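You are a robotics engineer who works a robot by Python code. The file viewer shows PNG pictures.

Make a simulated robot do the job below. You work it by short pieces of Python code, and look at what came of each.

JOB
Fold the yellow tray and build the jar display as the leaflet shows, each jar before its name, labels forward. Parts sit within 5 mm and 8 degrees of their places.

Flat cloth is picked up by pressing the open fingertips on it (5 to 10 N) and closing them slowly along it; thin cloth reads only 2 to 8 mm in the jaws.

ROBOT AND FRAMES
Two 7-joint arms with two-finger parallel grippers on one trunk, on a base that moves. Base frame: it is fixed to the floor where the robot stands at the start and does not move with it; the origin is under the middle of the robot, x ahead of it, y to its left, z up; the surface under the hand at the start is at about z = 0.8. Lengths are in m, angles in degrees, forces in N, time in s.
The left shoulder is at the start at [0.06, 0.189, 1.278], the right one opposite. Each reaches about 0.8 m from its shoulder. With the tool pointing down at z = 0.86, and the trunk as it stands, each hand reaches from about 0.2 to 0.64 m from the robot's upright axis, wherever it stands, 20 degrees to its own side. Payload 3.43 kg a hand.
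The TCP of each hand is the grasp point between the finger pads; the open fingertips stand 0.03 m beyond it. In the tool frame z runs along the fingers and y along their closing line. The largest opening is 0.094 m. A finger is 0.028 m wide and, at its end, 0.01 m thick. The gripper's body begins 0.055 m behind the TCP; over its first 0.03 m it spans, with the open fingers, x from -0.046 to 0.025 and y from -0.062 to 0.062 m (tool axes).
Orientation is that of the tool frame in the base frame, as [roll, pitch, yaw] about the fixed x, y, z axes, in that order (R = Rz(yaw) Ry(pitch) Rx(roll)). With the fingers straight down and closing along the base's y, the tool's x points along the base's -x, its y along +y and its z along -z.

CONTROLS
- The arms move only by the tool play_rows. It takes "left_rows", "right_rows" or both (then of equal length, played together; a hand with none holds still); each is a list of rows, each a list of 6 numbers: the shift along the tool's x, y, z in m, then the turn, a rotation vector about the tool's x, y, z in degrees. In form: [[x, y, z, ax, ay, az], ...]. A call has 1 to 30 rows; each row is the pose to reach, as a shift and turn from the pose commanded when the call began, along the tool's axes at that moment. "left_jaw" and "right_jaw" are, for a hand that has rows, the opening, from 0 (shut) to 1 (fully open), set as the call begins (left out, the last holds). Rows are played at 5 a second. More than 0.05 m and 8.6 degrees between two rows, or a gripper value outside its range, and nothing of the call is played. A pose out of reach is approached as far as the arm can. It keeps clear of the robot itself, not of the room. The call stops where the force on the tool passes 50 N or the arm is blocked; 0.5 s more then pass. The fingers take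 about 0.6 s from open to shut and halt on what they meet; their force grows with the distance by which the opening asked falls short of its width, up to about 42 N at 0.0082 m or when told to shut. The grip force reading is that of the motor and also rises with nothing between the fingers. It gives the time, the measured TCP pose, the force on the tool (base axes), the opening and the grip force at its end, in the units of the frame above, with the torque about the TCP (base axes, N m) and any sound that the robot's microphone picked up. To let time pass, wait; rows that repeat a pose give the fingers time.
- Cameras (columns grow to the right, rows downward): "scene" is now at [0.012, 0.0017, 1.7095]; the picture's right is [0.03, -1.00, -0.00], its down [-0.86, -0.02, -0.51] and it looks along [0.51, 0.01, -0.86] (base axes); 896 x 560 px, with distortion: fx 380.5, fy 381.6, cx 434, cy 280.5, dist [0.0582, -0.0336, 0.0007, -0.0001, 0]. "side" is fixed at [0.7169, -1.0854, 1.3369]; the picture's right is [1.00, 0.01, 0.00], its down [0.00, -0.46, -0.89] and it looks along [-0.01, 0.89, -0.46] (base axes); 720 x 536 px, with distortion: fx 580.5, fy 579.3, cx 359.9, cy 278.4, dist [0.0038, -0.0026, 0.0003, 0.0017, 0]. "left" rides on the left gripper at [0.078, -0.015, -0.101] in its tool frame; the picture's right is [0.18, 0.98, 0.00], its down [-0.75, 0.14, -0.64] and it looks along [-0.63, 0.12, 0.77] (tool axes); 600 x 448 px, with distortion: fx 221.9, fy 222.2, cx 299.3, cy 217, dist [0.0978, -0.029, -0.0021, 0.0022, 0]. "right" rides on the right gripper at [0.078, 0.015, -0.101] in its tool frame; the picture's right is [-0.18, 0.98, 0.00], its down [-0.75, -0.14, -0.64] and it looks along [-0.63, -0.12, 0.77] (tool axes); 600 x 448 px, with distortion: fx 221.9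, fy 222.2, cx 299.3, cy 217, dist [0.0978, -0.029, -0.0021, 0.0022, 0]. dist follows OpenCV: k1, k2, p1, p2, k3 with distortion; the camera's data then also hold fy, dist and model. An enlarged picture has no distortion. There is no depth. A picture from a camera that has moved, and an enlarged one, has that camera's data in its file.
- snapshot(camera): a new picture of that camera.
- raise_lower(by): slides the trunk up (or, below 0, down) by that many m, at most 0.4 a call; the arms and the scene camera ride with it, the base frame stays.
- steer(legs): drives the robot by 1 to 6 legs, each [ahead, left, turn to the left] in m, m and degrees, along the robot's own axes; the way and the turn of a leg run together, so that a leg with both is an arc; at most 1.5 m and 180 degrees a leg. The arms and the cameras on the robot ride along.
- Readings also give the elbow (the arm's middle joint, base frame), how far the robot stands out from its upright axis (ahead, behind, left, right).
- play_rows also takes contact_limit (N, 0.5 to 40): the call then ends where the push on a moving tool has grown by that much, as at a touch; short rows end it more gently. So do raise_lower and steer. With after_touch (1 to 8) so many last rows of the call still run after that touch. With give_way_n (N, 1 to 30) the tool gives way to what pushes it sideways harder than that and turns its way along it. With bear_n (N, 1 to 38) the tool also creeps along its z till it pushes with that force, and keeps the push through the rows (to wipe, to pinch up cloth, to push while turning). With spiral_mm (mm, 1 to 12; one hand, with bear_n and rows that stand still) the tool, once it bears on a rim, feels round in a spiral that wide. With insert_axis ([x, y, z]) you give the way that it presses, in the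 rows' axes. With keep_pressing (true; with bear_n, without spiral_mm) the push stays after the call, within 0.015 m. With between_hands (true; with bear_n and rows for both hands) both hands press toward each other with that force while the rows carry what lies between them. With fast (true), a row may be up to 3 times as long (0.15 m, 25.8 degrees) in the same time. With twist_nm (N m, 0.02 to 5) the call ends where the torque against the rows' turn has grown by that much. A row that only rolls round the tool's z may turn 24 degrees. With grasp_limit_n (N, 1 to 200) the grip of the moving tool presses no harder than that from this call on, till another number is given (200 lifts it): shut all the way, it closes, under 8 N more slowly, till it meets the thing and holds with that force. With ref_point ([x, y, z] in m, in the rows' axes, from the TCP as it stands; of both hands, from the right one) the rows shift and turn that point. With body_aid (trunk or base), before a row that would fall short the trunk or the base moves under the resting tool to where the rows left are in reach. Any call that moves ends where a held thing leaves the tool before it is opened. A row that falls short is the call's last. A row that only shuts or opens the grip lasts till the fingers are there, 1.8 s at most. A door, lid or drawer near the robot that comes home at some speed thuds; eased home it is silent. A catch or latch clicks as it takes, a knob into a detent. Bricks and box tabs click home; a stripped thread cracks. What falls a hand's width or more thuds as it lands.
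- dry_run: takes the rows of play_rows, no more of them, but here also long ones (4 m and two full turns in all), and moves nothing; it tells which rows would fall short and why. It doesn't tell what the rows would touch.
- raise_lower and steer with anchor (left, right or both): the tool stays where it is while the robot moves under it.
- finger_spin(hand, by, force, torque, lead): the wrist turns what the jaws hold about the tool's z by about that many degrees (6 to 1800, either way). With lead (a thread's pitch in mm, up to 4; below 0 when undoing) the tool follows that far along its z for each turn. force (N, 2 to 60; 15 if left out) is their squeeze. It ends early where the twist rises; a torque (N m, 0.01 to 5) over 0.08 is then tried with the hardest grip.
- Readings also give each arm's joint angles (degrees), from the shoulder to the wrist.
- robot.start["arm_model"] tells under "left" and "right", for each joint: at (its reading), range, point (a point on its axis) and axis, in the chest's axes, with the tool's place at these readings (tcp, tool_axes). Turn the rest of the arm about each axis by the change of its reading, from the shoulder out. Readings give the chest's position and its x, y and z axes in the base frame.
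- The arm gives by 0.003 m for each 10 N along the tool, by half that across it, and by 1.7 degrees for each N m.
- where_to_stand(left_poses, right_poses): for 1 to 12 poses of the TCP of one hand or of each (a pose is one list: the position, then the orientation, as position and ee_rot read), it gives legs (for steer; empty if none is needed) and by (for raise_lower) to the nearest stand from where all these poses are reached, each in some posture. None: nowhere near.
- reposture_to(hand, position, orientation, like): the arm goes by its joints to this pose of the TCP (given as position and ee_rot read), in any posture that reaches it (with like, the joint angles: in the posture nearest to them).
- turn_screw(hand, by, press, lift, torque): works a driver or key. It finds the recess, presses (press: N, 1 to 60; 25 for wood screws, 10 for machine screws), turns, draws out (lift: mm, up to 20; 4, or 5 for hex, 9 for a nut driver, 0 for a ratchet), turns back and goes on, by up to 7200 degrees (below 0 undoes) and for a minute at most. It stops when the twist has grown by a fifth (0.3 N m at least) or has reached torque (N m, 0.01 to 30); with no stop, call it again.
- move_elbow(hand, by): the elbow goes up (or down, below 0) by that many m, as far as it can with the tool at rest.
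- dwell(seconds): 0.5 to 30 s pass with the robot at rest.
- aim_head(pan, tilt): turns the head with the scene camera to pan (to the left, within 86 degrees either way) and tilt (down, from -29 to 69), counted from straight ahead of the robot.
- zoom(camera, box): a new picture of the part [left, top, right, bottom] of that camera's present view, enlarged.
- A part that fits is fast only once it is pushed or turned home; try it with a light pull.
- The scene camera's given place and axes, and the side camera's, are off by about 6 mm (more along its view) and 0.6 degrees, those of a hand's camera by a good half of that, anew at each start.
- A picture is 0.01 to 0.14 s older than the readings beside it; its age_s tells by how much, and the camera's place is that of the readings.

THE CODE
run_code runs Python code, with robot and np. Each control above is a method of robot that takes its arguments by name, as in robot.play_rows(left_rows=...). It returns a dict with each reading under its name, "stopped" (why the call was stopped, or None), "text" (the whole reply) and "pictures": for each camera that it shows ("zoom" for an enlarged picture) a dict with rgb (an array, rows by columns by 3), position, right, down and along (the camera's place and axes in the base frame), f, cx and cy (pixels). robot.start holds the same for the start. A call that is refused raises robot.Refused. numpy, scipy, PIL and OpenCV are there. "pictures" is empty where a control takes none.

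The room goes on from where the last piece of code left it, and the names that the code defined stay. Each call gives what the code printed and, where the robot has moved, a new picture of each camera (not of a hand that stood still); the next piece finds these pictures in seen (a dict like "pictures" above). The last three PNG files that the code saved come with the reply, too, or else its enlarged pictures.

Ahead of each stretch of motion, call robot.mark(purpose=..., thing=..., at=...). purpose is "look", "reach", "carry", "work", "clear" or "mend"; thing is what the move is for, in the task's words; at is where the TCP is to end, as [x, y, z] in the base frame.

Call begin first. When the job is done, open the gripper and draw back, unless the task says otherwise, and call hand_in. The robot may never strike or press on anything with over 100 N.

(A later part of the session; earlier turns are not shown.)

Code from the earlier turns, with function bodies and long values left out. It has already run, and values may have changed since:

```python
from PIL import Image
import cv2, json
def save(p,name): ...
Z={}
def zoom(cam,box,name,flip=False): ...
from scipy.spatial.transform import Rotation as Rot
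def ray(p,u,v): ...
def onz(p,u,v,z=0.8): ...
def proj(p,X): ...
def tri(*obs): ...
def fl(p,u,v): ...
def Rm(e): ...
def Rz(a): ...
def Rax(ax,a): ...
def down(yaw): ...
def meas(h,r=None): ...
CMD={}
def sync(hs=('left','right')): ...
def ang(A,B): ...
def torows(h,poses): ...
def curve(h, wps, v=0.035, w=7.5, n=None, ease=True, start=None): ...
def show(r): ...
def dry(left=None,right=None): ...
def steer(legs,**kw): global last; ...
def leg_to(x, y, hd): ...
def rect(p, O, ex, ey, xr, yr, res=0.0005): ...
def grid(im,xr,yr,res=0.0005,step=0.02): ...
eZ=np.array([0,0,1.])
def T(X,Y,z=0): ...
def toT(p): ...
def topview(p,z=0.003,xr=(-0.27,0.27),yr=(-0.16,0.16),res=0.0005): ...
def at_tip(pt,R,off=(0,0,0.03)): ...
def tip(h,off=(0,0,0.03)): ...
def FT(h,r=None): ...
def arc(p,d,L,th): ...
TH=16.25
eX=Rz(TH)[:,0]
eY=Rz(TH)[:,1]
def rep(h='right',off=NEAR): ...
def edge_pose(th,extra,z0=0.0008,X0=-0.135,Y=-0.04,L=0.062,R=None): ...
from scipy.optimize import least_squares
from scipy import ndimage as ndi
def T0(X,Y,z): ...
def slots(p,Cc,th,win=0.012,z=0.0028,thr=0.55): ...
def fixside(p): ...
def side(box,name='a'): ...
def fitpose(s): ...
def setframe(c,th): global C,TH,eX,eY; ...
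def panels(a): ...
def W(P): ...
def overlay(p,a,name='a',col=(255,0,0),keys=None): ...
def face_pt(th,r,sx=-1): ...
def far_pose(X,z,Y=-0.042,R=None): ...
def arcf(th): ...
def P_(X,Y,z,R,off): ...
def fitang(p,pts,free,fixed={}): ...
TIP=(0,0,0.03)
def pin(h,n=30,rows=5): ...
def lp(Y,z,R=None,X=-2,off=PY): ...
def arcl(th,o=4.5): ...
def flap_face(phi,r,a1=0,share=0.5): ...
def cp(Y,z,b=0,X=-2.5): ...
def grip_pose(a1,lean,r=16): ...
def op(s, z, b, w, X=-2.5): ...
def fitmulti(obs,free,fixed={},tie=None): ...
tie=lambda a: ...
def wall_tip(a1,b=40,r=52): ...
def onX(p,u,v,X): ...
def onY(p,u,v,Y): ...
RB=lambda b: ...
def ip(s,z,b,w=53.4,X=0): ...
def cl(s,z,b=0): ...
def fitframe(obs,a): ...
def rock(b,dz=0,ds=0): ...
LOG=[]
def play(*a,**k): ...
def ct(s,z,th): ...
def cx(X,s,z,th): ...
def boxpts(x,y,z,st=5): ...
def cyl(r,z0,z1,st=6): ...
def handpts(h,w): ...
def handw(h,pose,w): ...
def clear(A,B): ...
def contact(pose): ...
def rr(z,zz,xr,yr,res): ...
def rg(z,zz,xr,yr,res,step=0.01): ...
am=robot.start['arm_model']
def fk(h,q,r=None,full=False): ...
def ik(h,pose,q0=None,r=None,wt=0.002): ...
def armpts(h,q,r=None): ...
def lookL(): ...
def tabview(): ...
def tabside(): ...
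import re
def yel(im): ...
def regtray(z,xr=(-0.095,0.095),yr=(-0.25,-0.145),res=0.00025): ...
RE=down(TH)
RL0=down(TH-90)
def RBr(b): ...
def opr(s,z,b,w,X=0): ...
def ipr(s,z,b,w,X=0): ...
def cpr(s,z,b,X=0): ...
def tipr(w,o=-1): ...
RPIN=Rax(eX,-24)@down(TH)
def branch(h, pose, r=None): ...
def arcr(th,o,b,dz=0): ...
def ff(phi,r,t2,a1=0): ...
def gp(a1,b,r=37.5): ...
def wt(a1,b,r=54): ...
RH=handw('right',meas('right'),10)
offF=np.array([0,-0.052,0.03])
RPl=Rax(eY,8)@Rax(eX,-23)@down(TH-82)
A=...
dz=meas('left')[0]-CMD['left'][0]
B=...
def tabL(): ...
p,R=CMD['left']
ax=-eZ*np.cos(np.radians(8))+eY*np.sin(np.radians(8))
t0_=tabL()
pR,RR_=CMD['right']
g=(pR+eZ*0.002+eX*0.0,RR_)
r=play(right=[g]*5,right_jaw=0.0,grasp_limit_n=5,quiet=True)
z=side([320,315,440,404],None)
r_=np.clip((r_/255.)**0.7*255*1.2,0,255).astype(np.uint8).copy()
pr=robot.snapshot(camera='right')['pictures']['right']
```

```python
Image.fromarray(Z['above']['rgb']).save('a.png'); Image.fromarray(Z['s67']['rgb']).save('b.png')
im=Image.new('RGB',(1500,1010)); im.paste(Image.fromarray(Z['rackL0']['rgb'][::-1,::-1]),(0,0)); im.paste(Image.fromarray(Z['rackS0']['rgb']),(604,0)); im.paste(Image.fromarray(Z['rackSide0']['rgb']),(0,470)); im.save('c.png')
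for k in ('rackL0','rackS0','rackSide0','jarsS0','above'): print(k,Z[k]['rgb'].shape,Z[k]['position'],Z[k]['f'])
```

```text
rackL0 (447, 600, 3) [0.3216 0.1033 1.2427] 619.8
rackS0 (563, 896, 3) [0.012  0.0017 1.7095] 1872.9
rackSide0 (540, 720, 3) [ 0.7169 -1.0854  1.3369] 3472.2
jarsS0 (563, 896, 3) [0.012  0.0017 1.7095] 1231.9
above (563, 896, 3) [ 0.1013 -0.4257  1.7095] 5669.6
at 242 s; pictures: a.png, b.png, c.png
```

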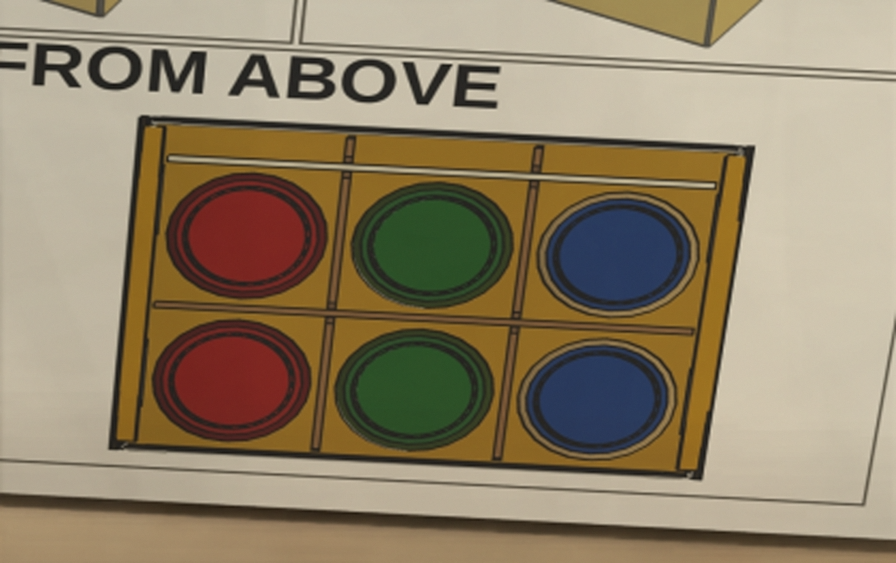

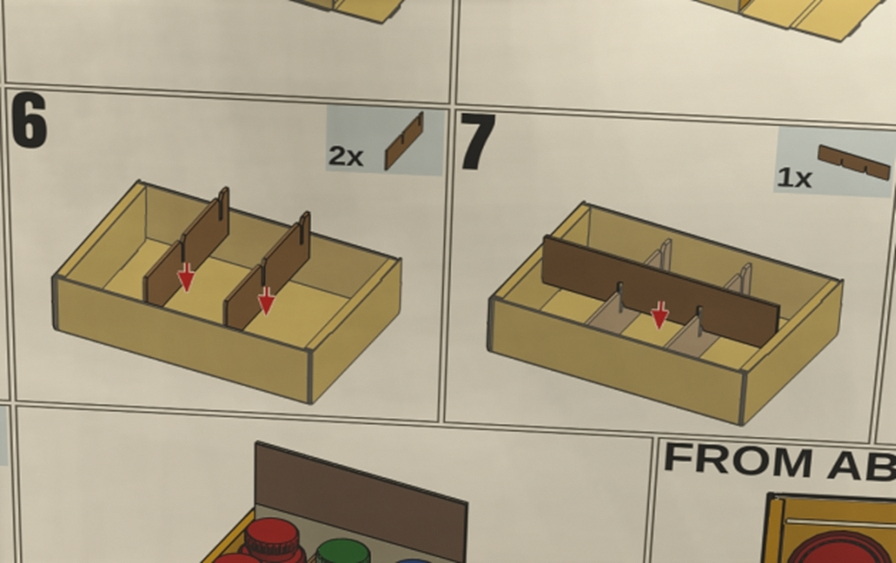

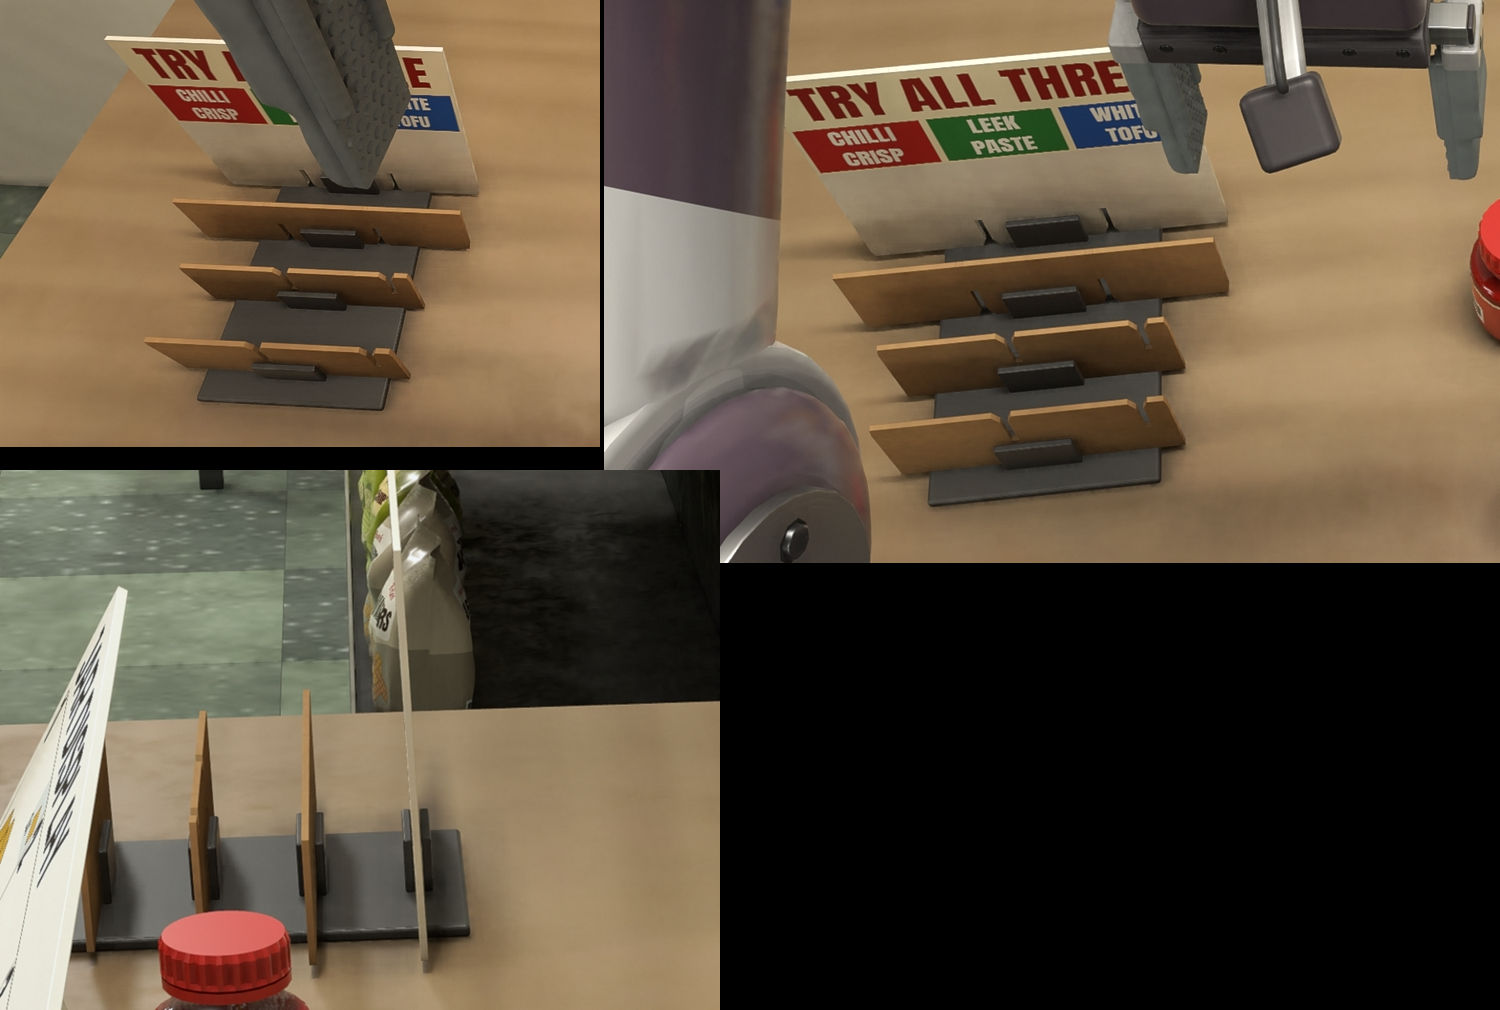

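```python
zs=zoom('scene',[20,305,200,425],'a'); Z['rackS1']=zs
zd=side([215,150,325,232],'b'); Z['rackSide1']=zd
print(zs['position'],zs['f'])
im=Image.fromarray(Z['rackL0']['rgb'][::-1,::-1]).resize((1500,1118),Image.BICUBIC); im.save('c.png')
```

```text
[ 0.341  -0.4553  1.7109] 1826.2
at 242 s; pictures: a.png, b.png, c.png
```

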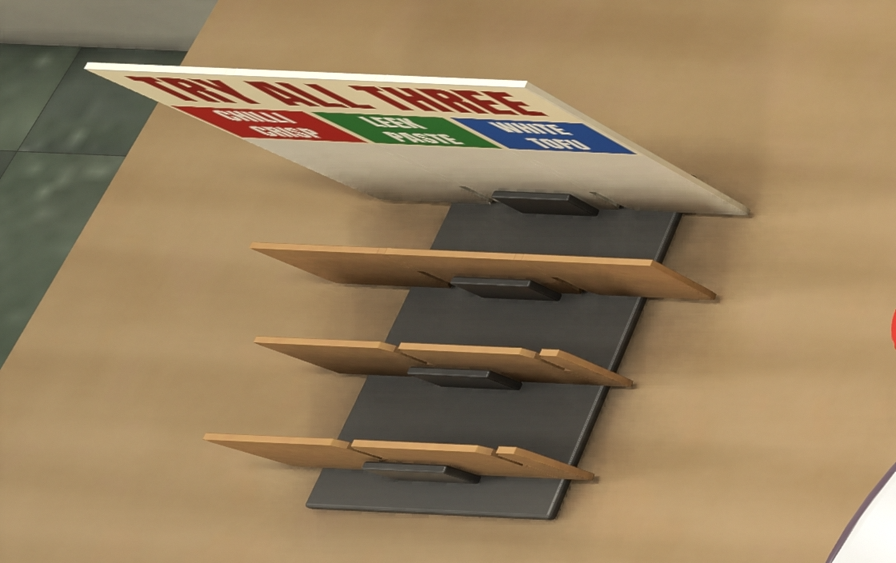

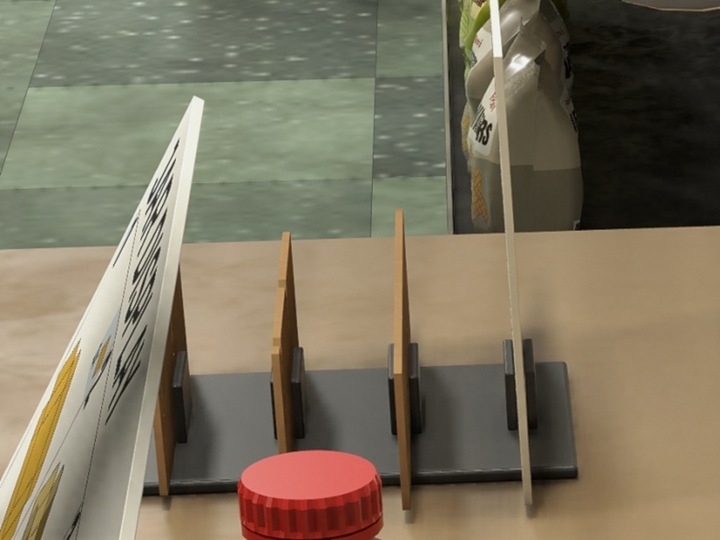

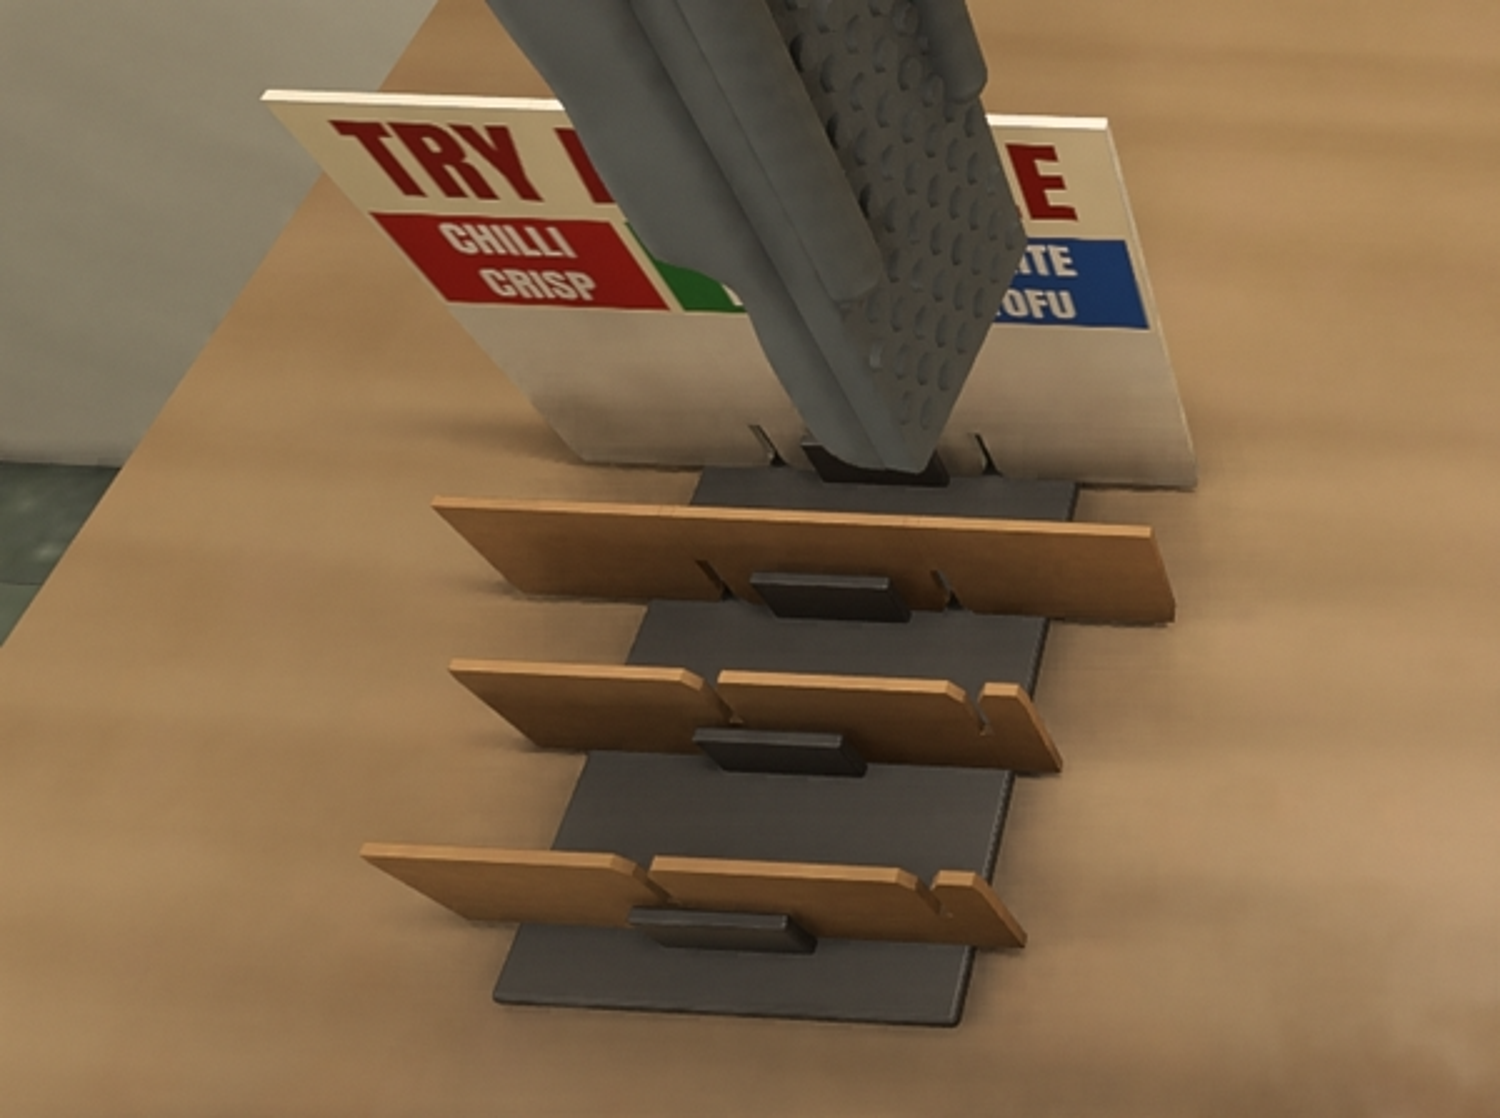

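```python
def camerr(p,e):
    # e: shift (3, m) and turn (3, rad) in the camera's own axes
    B=np.stack([p['right'],p['down'],p['along']],1).astype(float); q=dict(p); Q=B@Rot.from_rotvec(e[3:]).as_matrix()
    q['position']=np.array(p['position'])+B@e[:3]; q['right'],q['down'],q['along']=Q[:,0],Q[:,1],Q[:,2]; return q
fl=lambda u,v:(599-((u+.5)/2.5-.5),446-((v+.5)/2.5-.5))
obs=[]
for c,d in dict(D1=dict(TL=(361,856),TR=(973,884),BR=(1021,947),BL=(466,920)),D2=dict(TL=(449,671),TR=(1018,695),BR=(1059,771),BL=(533,745)),LD=dict(TL=(433,506),TR=(1149,537),BR=(1172,621),BL=(521,594)),H=dict(TL=(262,98),TR=(1106,127),BR=(1195,484),BL=(582,460))).items():
    obs+=[('L0',c,k,fl(*uv)) for k,uv in d.items()]
for c,d in dict(D1=dict(TL=(204,440),TR=(512,454),BR=(593,479)),D2=dict(TL=(254,343),TR=(555,356),BR=(631,387)),LD=dict(TL=(250,249),TR=(650,265),BR=(714,298)),H=dict(TL=(85,67),TR=(525,86),BR=(746,214))).items():
    obs+=[('S1',c,k,uv) for k,uv in d.items()]
for c,d in dict(D1=dict(TL=(266,431),TR=(560,402),BR=(580,445),BL=(297,474)),D2=dict(TL=(273,351),TR=(560,321),BR=(580,367),BL=(305,396)),LD=dict(TL=(229,279),TR=(610,242),BR=(624,291),BL=(262,326)),H=dict(BL=(270,255),BR=(622,221))).items():
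    obs+=[('S0',c,k,uv) for k,uv in d.items()]
for c,d in dict(D1=dict(BR=(160,494)),D2=dict(TL=(282,233),TR=(272,353)),LD=dict(TL=(395,211),TR=(396,372),BR=(403,508)),H=dict(TR=(493,57),BR=(524,503))).items():
    obs+=[('Sd',c,k,uv) for k,uv in d.items()]
names=['D1','D2','LD','H']
def unpack(x):
    Ls=dict(D1=x[16],D2=x[16],LD=x[17],H=x[18]); Hs=dict(D1=x[19],D2=x[19],LD=x[20],H=x[21]); out={}
    for i,c in enumerate(names):
        cx_,cy_,yaw,lean=x[4*i:4*i+4]; n=Rz(yaw)[:,0]; a=Rz(yaw)[:,1]; up=eZ*np.cos(np.radians(lean))+n*np.sin(np.radians(lean)); o=np.array([cx_,cy_,x[22]])
        out[c]=dict(TL=o+a*Ls[c]/2+up*Hs[c],TR=o-a*Ls[c]/2+up*Hs[c],BR=o-a*Ls[c]/2,BL=o+a*Ls[c]/2,o=o,n=n,a=a,up=up,L=Ls[c],H=Hs[c],yaw=yaw,lean=lean)
    return out
def rs(x):
    P=unpack(x); cams=dict(L0=camerr(Z['rackL0'],x[23:29]),S0=camerr(Z['rackS0'],x[29:35]),S1=camerr(Z['rackS1'],x[29:35]),Sd=camerr(Z['rackSide1'],x[35:41]))
    cams['S1']['position']=cams['S1']['position']+np.r_[x[41:43],0]
    r=[(proj(cams[v],P[c][k])[0]-np.array(uv))/(0.6 if v=='L0' else 1.0) for v,c,k,uv in obs]
    pri=np.r_[x[23:26]/0.002,x[26:29]/0.004,x[29:32]/0.004,x[32:35]/0.007,x[35:38]/0.001,x[38:41]/0.0015,x[41:43]/0.001,(x[22]-0.805)/0.002]
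    return np.r_[np.concatenate(r),pri]
x0=np.r_[0.36,0.27,8,0,0.41,0.27,8,0,0.45,0.28,8,0,0.5,0.28,8,0,0.145,0.195,0.195,0.045,0.045,0.13,0.805,np.zeros(20)]
so=least_squares(rs,x0,x_scale=np.r_[[.001,.001,1,1]*4,[.001]*27]); xr_=so.x; RK=unpack(xr_)
for c in names: print(c,np.round(RK[c]['o'],4),'yaw %.2f lean %.2f L %.1f H %.1f'%(RK[c]['yaw'],RK[c]['lean'],RK[c]['L']*1000,RK[c]['H']*1000))
print('rms',np.sqrt(np.mean(so.fun[:2*len(obs)]**2)),np.abs(so.fun[:2*len(obs)]).max()); print(np.round(xr_[23:]*1000,1))
cL=camerr(Z['rackL0'],xr_[23:29])
def oncard(p,uv,K):
    o,d=ray(p,*uv); n=np.cross(K['a'],K['up']); X=o+d*((K['o']-o)@n)/(d@n); return np.round([(X-K['o'])@K['a']*1000,(X-K['o'])@K['up']*1000],1)
print([oncard(cL,fl(*uv),RK['D1']) for uv in ((612,866),(653,869),(899,881),(935,883))],[oncard(cL,fl(*uv),RK['D2']) for uv in ((683,681),(721,683),(947,692),(982,694),(985,733))])
print([oncard(cL,fl(*uv),RK['LD']) for uv in ((703,560),(937,570))],[oncard(cL,fl(*uv),RK['H']) for uv in ((756,425),(975,433))])
```

```text
D1 [0.3967 0.3036 0.8081] yaw 8.10 lean 0.04 L 145.0 H 52.8
D2 [0.4412 0.3099 0.8081] yaw 8.19 lean 0.14 L 145.0 H 52.8
LD [0.4857 0.3164 0.8081] yaw 8.19 lean 0.29 L 195.3 H 52.5
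H [0.5302 0.323  0.8081] yaw 8.03 lean -0.89 L 195.7 H 168.5
rms 1.1022734901885394 4.57063501277247
[ 2.3 -2.4  3.8  1.3 -1.7 -4.3 -1.5  0.9 -3.7 -5.7  4.8 -0.1  0.3  0.1 -0.6  0.3  0.1  0.5 -0.8  0.9]
[array([11.8, 54.1]), array([ 2.5, 53.3]), array([-55.1,  53.1]), array([-63.4,  52.9])] [array([12.3, 52.3]), array([ 2.7, 52. ]), array([-54.7,  52.5]), array([-63.5,  52.2]), array([-58.2,  25.7])]
[array([32.5, 26.9]), array([-34.2,  26.7])] [array([32.1, 26.4]), array([-34.6,  27.1])]
at 242 s; pictures: none, as the robot has not moved
```

```python
Z['jb2']=side([128,440,256,536],'a')
Z['jside']=side([180,205,330,300],None); Z['jside2']=side([330,215,420,285],None)
Z['jscene']=zoom('scene',[190,245,370,400],'tmp')
im=Image.new('RGB',(1440,1103)); im.paste(Image.fromarray(Z['jside']['rgb']),(0,0)); im.paste(Image.fromarray(Z['jside2']['rgb']),(720,0)); im.paste(Image.fromarray(Z['jscene']['rgb']),(0,540)); im.save('b.png')
Image.fromarray(Z['jarsS0']['rgb']).resize((1792,1126),Image.BICUBIC).save('c.png')
```

```text
at 242 s; pictures: tmp.png, b.png, c.png
```

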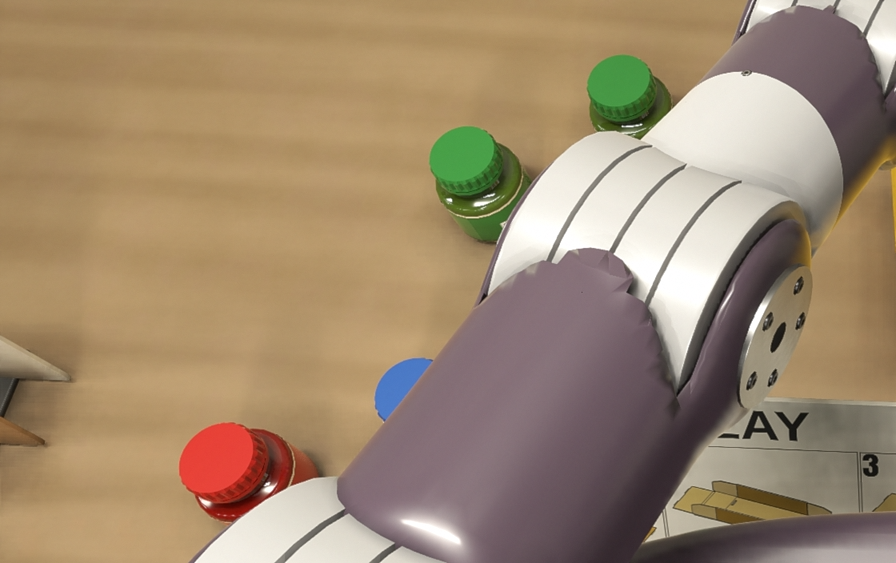

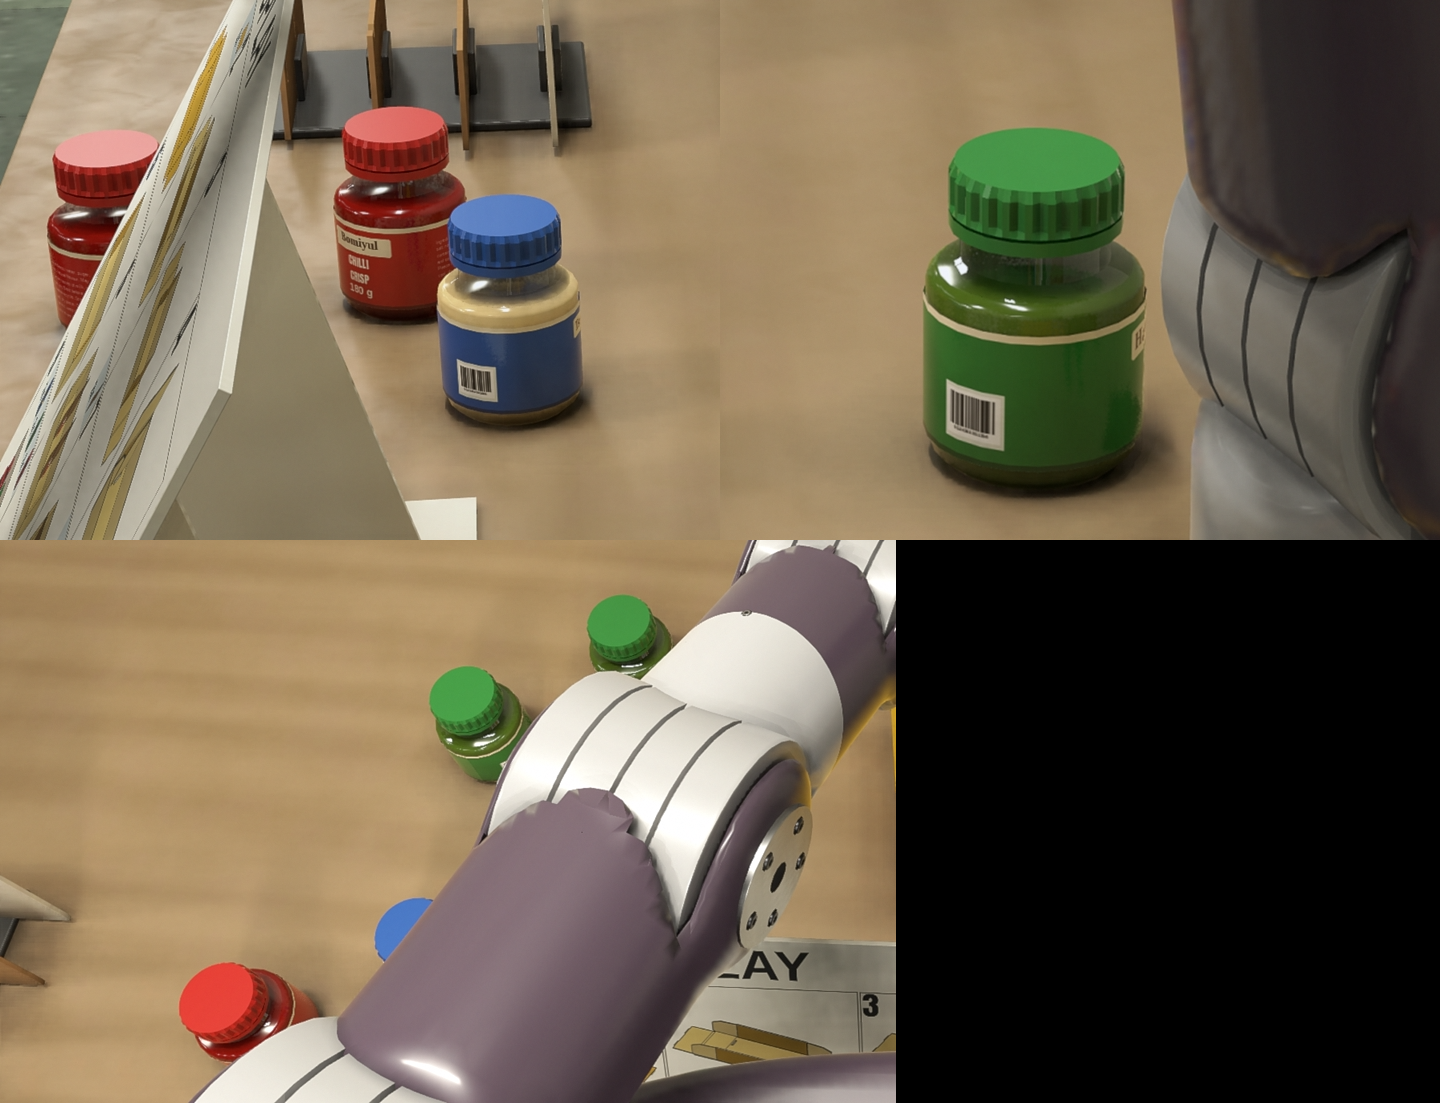

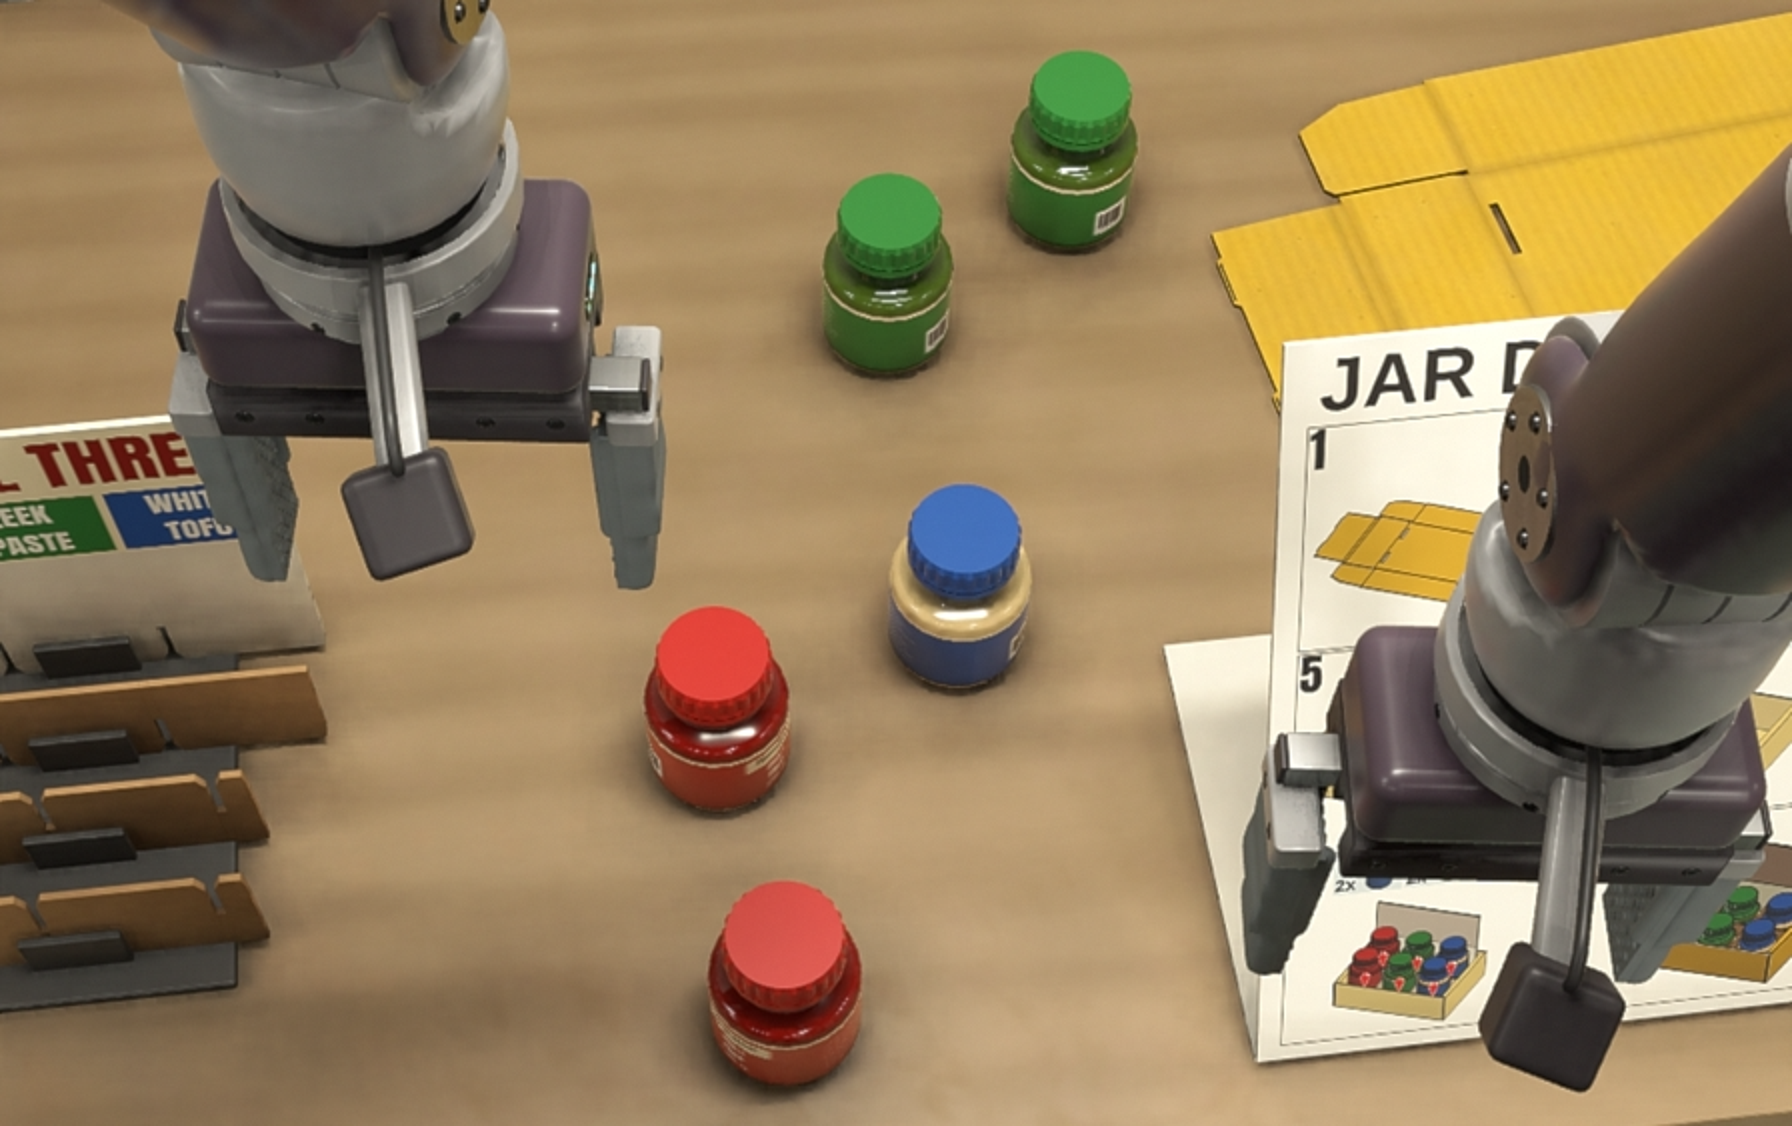

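```python
eS=xr_[29:35].copy(); eL=xr_[23:29].copy()
def lidmask(p,col,uv):
    im=p['rgb'].astype(int); u,v=int(uv[0]),int(uv[1]); c=np.median(im[v-4:v+5,u-4:u+5].reshape(-1,3),0)
    g=cv2.GaussianBlur(p['rgb'],(0,0),1.0).astype(int); m=np.abs(g-c).sum(2)<col
    m=ndi.binary_opening(m,iterations=3); lab,n=ndi.label(m); m=ndi.binary_fill_holes(lab==lab[v,u])
    cs=max(cv2.findContours(m.astype(np.uint8),cv2.RETR_EXTERNAL,cv2.CHAIN_APPROX_NONE)[0],key=len); return cv2.fitEllipse(cs)
S0j=camerr(Z['jarsS0'],eS); S1j=camerr(Z['jscene'],eS)
J={}
views=dict(R1=[(S0j,(392,468))],R2=[(S0j,(357,328)),(Z['jside'],(395,125)),(S1j,(217,457))],B1=[(S0j,(482,266)),(Z['jside'],(505,213))],G1=[(S0j,(445,106)),(Z['jside2'],(316,158)),(S1j,(463,152))],G2=[(S0j,(540,45)),(S1j,(620,80))])
for k,vs in views.items():
    E=[(p,lidmask(p,42,uv)) for p,uv in vs]
    if len(E)>1: X,er=tri(*[(p,*e[0]) for p,e in E])
    else: X,er=onz(E[0][0],*E[0][1][0],0.886),0
    J[k]=X; print(k,np.round(X,4),er,'lid dia',[round(max(e[1])*((X-p['position'])@p['along'])/p['f']*1000,1) for p,e in E])
Image.fromarray(Z['jb2']['rgb']).save('a.png')
```

```text
R1 [0.3792 0.024  0.886 ] 0 lid dia [np.float64(42.0)]
R2 [0.4974 0.0552 0.8857] [0.0004, 0.0008, 0.0006] lid dia [np.float64(41.7), np.float64(42.0), np.float64(48.2)]
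B1 [ 0.5579 -0.0429  0.8856] [0.0006, 0.0006] lid dia [np.float64(41.2), np.float64(42.1)]
G1 [ 0.7231 -0.011   0.8852] [0.0005, 0.0009, 0.0007] lid dia [np.float64(41.9), np.float64(42.8), np.float64(44.8)]
G2 [ 0.8005 -0.0964  0.8838] [0.0001, 0.0001] lid dia [np.float64(41.6), np.float64(43.7)]
at 242 s; pictures: a.png
```

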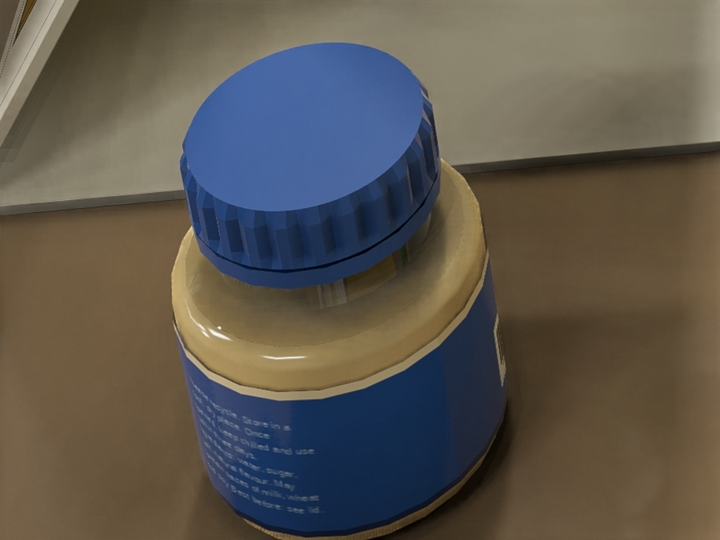

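```python
ZT=0.8853
J['B2']=onz(Z['jb2'],302,128,ZT); print(J['B2'])
for k in J: J[k][2]=ZT
print('body dia',(1143-922)*((J['G1']-[0,0,0.05]-Z['jside2']['position'])@Z['jside2']['along'])/Z['jside2']['f'], (582-438)*((J['B1']-[0,0,0.05]-Z['jside']['position'])@Z['jside']['along'])/Z['jside']['f'], 'lid',(1125-947)*((J['G1']-[0,0,0.01]-Z['jside2']['position'])@Z['jside2']['along'])/Z['jside2']['f'])
RJ=0.0282
def unwrap(p,c,z0=0.8,R=RJ,zr=(0.0,0.056),res=3,a0=-180):
    az=np.radians(np.arange(360*res)/res+a0); zz=np.arange(zr[1],zr[0],-np.radians(1/res)*R*2.2)
    A,Zz=np.meshgrid(az,zz); N=np.stack([np.cos(A),np.sin(A),0*A],-1); P=np.array([c[0],c[1],z0])+R*N+Zz[...,None]*eZ
    uv=proj(p,P.reshape(-1,3)).reshape(*A.shape,2).astype(np.float32); im=cv2.remap(p['rgb'],uv[...,0],uv[...,1],cv2.INTER_CUBIC)
    im[((np.array(p['position'])-P)*N).sum(-1)<0]=0
    return np.clip((im/255.)**0.75*280,0,255).astype(np.uint8)
def sheet(items,name='a',a0=-180,res=3):
    L=[]
    for t,im in items:
        im=cv2.resize(im,None,fx=1,fy=0.8).copy(); cv2.putText(im,t,(2,im.shape[0]-5),0,0.5,(255,255,0),1)
        for a in range(a0,a0+360,10):
            u=int((a-a0)*res); cv2.line(im,(u,0),(u,8 if a%30 else 14),(0,255,255),1)
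            if a%30==0: cv2.putText(im,str(a),(u+2,22),0,0.35,(0,255,255),1)
        L.append(im)
    Image.fromarray(np.concatenate(L)).save(name+'.png')
sheet([('R1 S0',unwrap(S0j,J['R1'],a0=0)),('R1 side',unwrap(Z['jside'],J['R1'],a0=0)),('R2 S0',unwrap(S0j,J['R2'],a0=0)),('R2 side',unwrap(Z['jside'],J['R2'],a0=0)),('B1 S0',unwrap(S0j,J['B1'],a0=0)),('B1 side',unwrap(Z['jside'],J['B1'],a0=0)),('G1 S0',unwrap(S0j,J['G1'],a0=0)),('G1 side',unwrap(Z['jside2'],J['G1'],a0=0)),('G2 S0',unwrap(S0j,J['G2'],a0=0)),('B2 side',unwrap(Z['jb2'],J['B2'],a0=0))],a0=0)
```

```text
[ 0.5256 -0.6311  0.8853]
body dia 0.05844795550767758 0.0597728288288152 lid 0.046351936996933345
at 242 s; pictures: a.png
```

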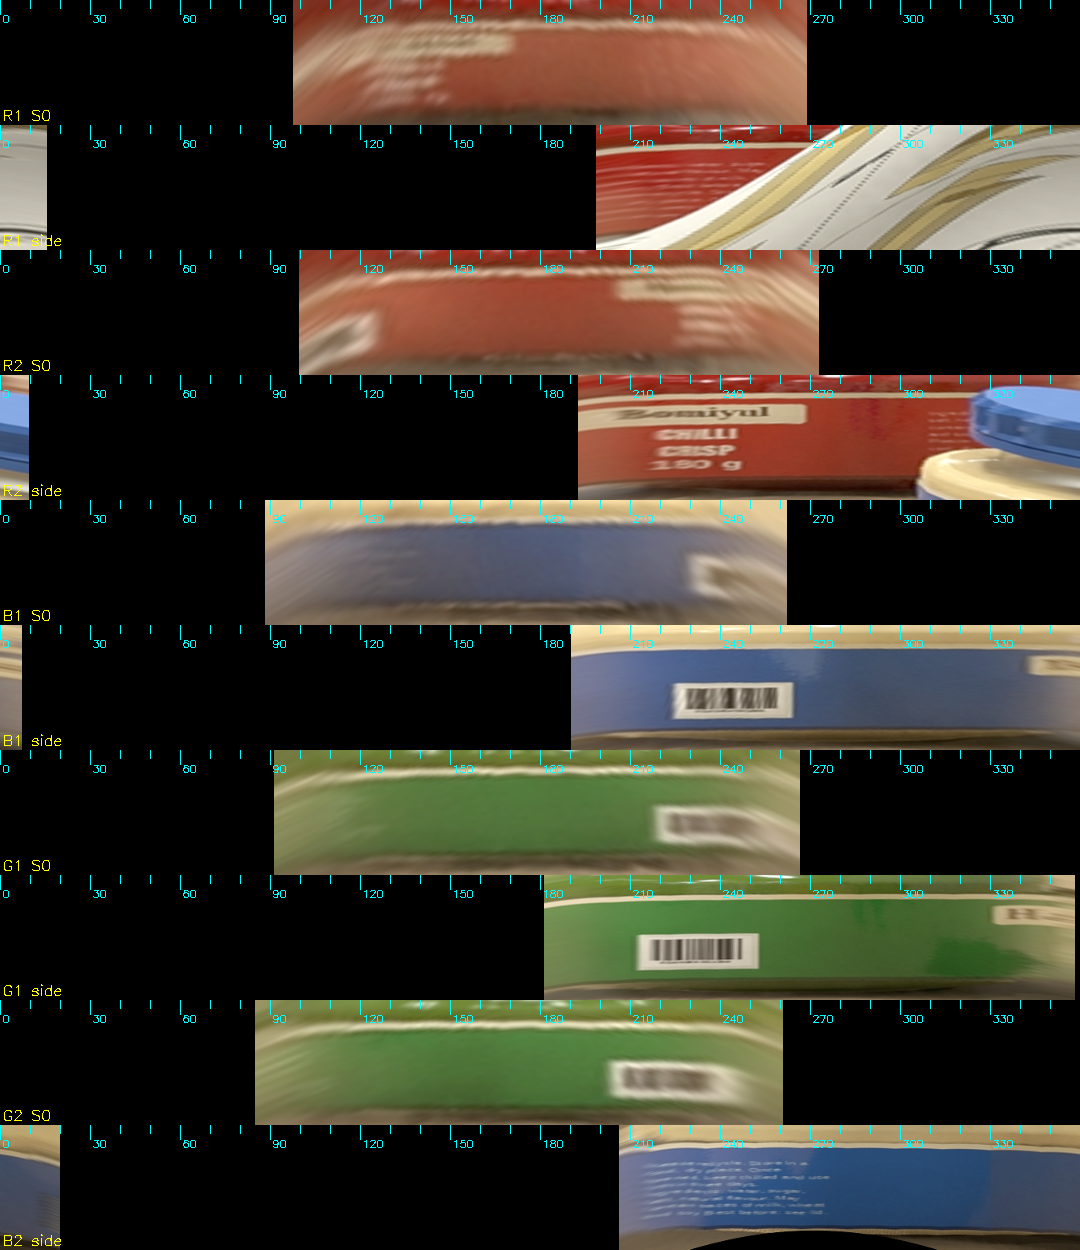

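```python
RJ=0.0293
AZ=dict(R1=137,R2=234,B1=15,G1=4,G2=354,B2=137)
def stand(x,y,hd,z=1.281): return {'chest position':[x,y,z],'chest axes':Rz(hd).T.tolist()}
def jarR(az,opt,tilt):
    # hand for a jar whose label faces az; A: camera on the label side; the hand leans toward the label side
    R=down(az-180) if opt=='A' else down(az); return Rax(Rz(az)[:,1],tilt)@R
GO=np.array([0,0,0.022])
def iks(h,pose,r,j7=None):
    best=None
    sh=np.array(r['chest position'])+np.array(r['chest axes']).T@np.array(am[h]['point'][1]); wr=pose[0]-pose[1][:,2]*0.205
    hd=np.degrees(np.arctan2(*(wr-sh)[1::-1])); h0=np.degrees(np.arctan2(r['chest axes'][0][1],r['chest axes'][0][0])); yaw=np.degrees(np.arctan2(-pose[1][1,0],-pose[1][0,0]))
    sg=1 if h=='left' else -1
    q0=[sg*(hd-h0),50,40,75,0,20,sg*((yaw-hd+180)%360-180)]
    return ik(h,pose,q0,r)
poses=[('left','D1',at_tip(RK['D1']['o']+[0,0,0.033],down(-81.9))),('left','H',at_tip(RK['H']['o']+[0,0,0.146],down(-81.9))),
 ('left','D in r',P_(0,-33,35,RE,TIP)),('left','D over',P_(0,-33,110,RE,TIP)),('left','LD in',P_(-7,0,35,RL0,TIP)),('left','H in',P_(59,0,149,RL0,TIP)),('left','H over',P_(59,0,225,RL0,TIP))]
for k,h,opt,t,cell in (('R1','left','A',0,(-40,66)),('R2','left','A',18,(26,66)),('G1','left','B',0,(-40,0)),('G2','left','B',8,(26,0)),('B1','left','B',0,(-40,-66)),('B2','right','A',18,(26,-66))):
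    poses.append((h,k,at_tip(J[k]-[0,0,0.008],jarR(AZ[k],opt,t),GO))); poses.append((h,k+' in',P_(*cell,80,jarR(TH+180,opt,t),GO))); poses.append((h,k+' over',P_(*cell,155,jarR(TH+180,opt,t),GO)))
for st_ in ((0.317,-0.345,8.9),(0.312,-0.31,8.9)):
    print(st_); r_=stand(*st_)
    for h,n,ps in poses:
        q,e=iks(h,ps,r_); print('  ',h,n,np.round(q).astype(int),round(e,1))
```

```text
(0.317, -0.345, 8.9)
   left D1 [  75   65   29   58    0   28 -165] 0.0
   left H [  60   57   23   57    0   43 -151] 0.0
   left D in r [-45  81  16  43   0  40  51] 0.0
   left D over [-45  65  21  52   0  42  51] 0.0
   left LD in [-43  72  24  51   0  33 -41] 0.0
   left H in [-37  63  18  51   0  48 -46] 0.0
   left H over [-37  54  16  57   0  53 -46] 0.0
   left R1 [  70   31   63  106    0  -20 -122] 0.0
   left R1 in [-40  52  37  71   0  20  47] 0.0
   left R1 over [-40  39  36  79   0  26  47] 0.0
   left R2 [ 44  31  67 100   0 -36   0] 0.0
   left R2 in [-41  43  64  45 -41  20  85] 0.0
   left R2 over [-41  31  57  61 -37  22  81] 0.0
   left G1 [ 11  51  38  72   0  19 -16] 0.0
   left G1 in [ -46   60   30   60    0   30 -128] 0.0
   left G1 over [ -46   48   30   68    0   34 -128] 0.0
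   left G2 [ -3  68  23  54  -2  43 -10] 0.0
   left G2 in [ -43   65   27   54  -12   30 -120] 0.0
   left G2 over [ -43   52   28   61  -11   33 -122] 0.0
   left B1 [ 18  34  57  99   0  -9 -12] 0.0
   left B1 in [ -50   73   19   47    0   41 -123] 0.0
   left B1 over [ -50   60   21   54    0   45 -123] 0.0
   right B2 [ 50  30  79 106   1 -52   1] 0.0
   right B2 in [  3  43  46  86 -13 -13   3] 0.0
   right B2 over [  3  34  37 101 -19 -10   9] 0.0
(0.312, -0.31, 8.9)
   left D1 [  73   59   35   65    0   21 -164] 0.0
   left H [  58   50   28   65    0   37 -148] 0.0
   left D in r [-47  91   7  34   0  48  54] 0.0
   left D over [-47  73  15  44   0  48  54] 0.0
   left LD in [-46  79  18  44   0  39 -38] 0.0
   left H in [-40  71  12  44   0  53 -43] 0.0
   left H over [-40  70 -12  68   0  53 -43] 4.2
   left R1 [  66   31   68  108    0  -26 -118] 0.0
   left R1 in [-44  55  34  66   0  25  50] 0.0
   left R1 over [-44  43  34  74   0  29  50] 0.0
   left R2 [ 35  30  70 102   5 -40   6] 0.0
   left R2 in [-44  50  53  47 -39  22  86] 0.0
   left R2 over [-44  38  49  61 -35  25  82] 0.0
   left G1 [  6  50  39  73   0  18 -11] 0.0
   left G1 in [ -49   66   25   54    0   35 -125] 0.0
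   left G1 over [ -49   53   26   62    0   39 -125] 0.0
   left G2 [-7 68 23 53 -2 44 -6] 0.0
   left G2 in [ -46   71   21   48  -11   35 -119] 0.0
   left G2 over [ -46   58   24   55  -10   38 -120] 0.0
   left B1 [  9  33  58 100   0 -11  -3] 0.0
   left B1 in [ -53   83   10   38    0   49 -121] 0.0
   left B1 over [ -53   68   15   46    0   51 -121] 0.0
   right B2 [ 61  30  75 105  -4 -47  -6] 0.0
   right B2 in [ 10  46  41  88 -20 -14   4] 0.0
   right B2 over [ 10  38  30 104 -27 -11  11] 0.0
at 242 s; pictures: none, as the robot has not moved
```

```python
p,R=meas('left'); CMD['left']=(p+ax*0.019,R)
RP2=Rax(eX,9)@down(TH-90)
A=[P_(62,-104,z_,RPl,offF) for z_ in (57,68,82)]+[P_(66,-90,94,RPl,offF)]
pR,RR_=CMD['right']
Ar=[(pR,RR_),(pR+eZ*0.002,RR_),(pR+eZ*0.012-eX*0.002,RR_),(pR+eZ*0.030-eX*0.006,RR_)]
print([round(clear(handw('left',a,94),handw('right',b,24))) for a,b in zip(A,Ar)])
robot.mark(purpose='clear',thing='yellow tray',at=[0.60,-0.83,0.98])
r=play(A,Ar,right_jaw=24/94,grasp_limit_n=200,quiet=True); rep('left',offF); print(tipr(0),FT('right'),r['right_opening'])
sync(['left'])
Image.fromarray(tabL()).save('a.png')
Lp=curve('left',[P_(100,-30,92,Rax(eY,6)@Rax(eX,-17)@down(TH-84),TIP),P_(50,50,96,Rax(eY,3)@Rax(eX,-3)@down(TH-88),TIP),P_(6,96,88,RP2,TIP),P_(0,101.5,72,RP2,TIP)],n=13)
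Rp=curve('right',[cpr(108,88,0,X=-8),cpr(170,118,0,X=-50),(np.array([0.66,-0.74,0.975]),down(6)),(np.array([0.60,-0.83,0.98]),down(0))],n=13)
print([round(clear(handw('left',a,60),handw('right',b,24))) for a,b in zip(Lp,Rp)]); dry(Lp,Rp)
```

```text
[16, 14, 16, 26]
None tip [ 63.58   -90.2332  90.9098] cmd [ 66. -90.  94.] F [-1.5985 -0.9082 -0.4   ] T [0.01, 0.02, 0.05] other F [0.0266 0.0964 0.    ]
[ -5.2 105.9  73.2] [0.0266 0.0964 0.    ] 0.0245
[35, 62, 97, 133, 169, 206, 241, 276, 306, 331, 351, 372, 383]
every row is in reach
at 244 s; pictures: scene, right, left, side, a.png
```

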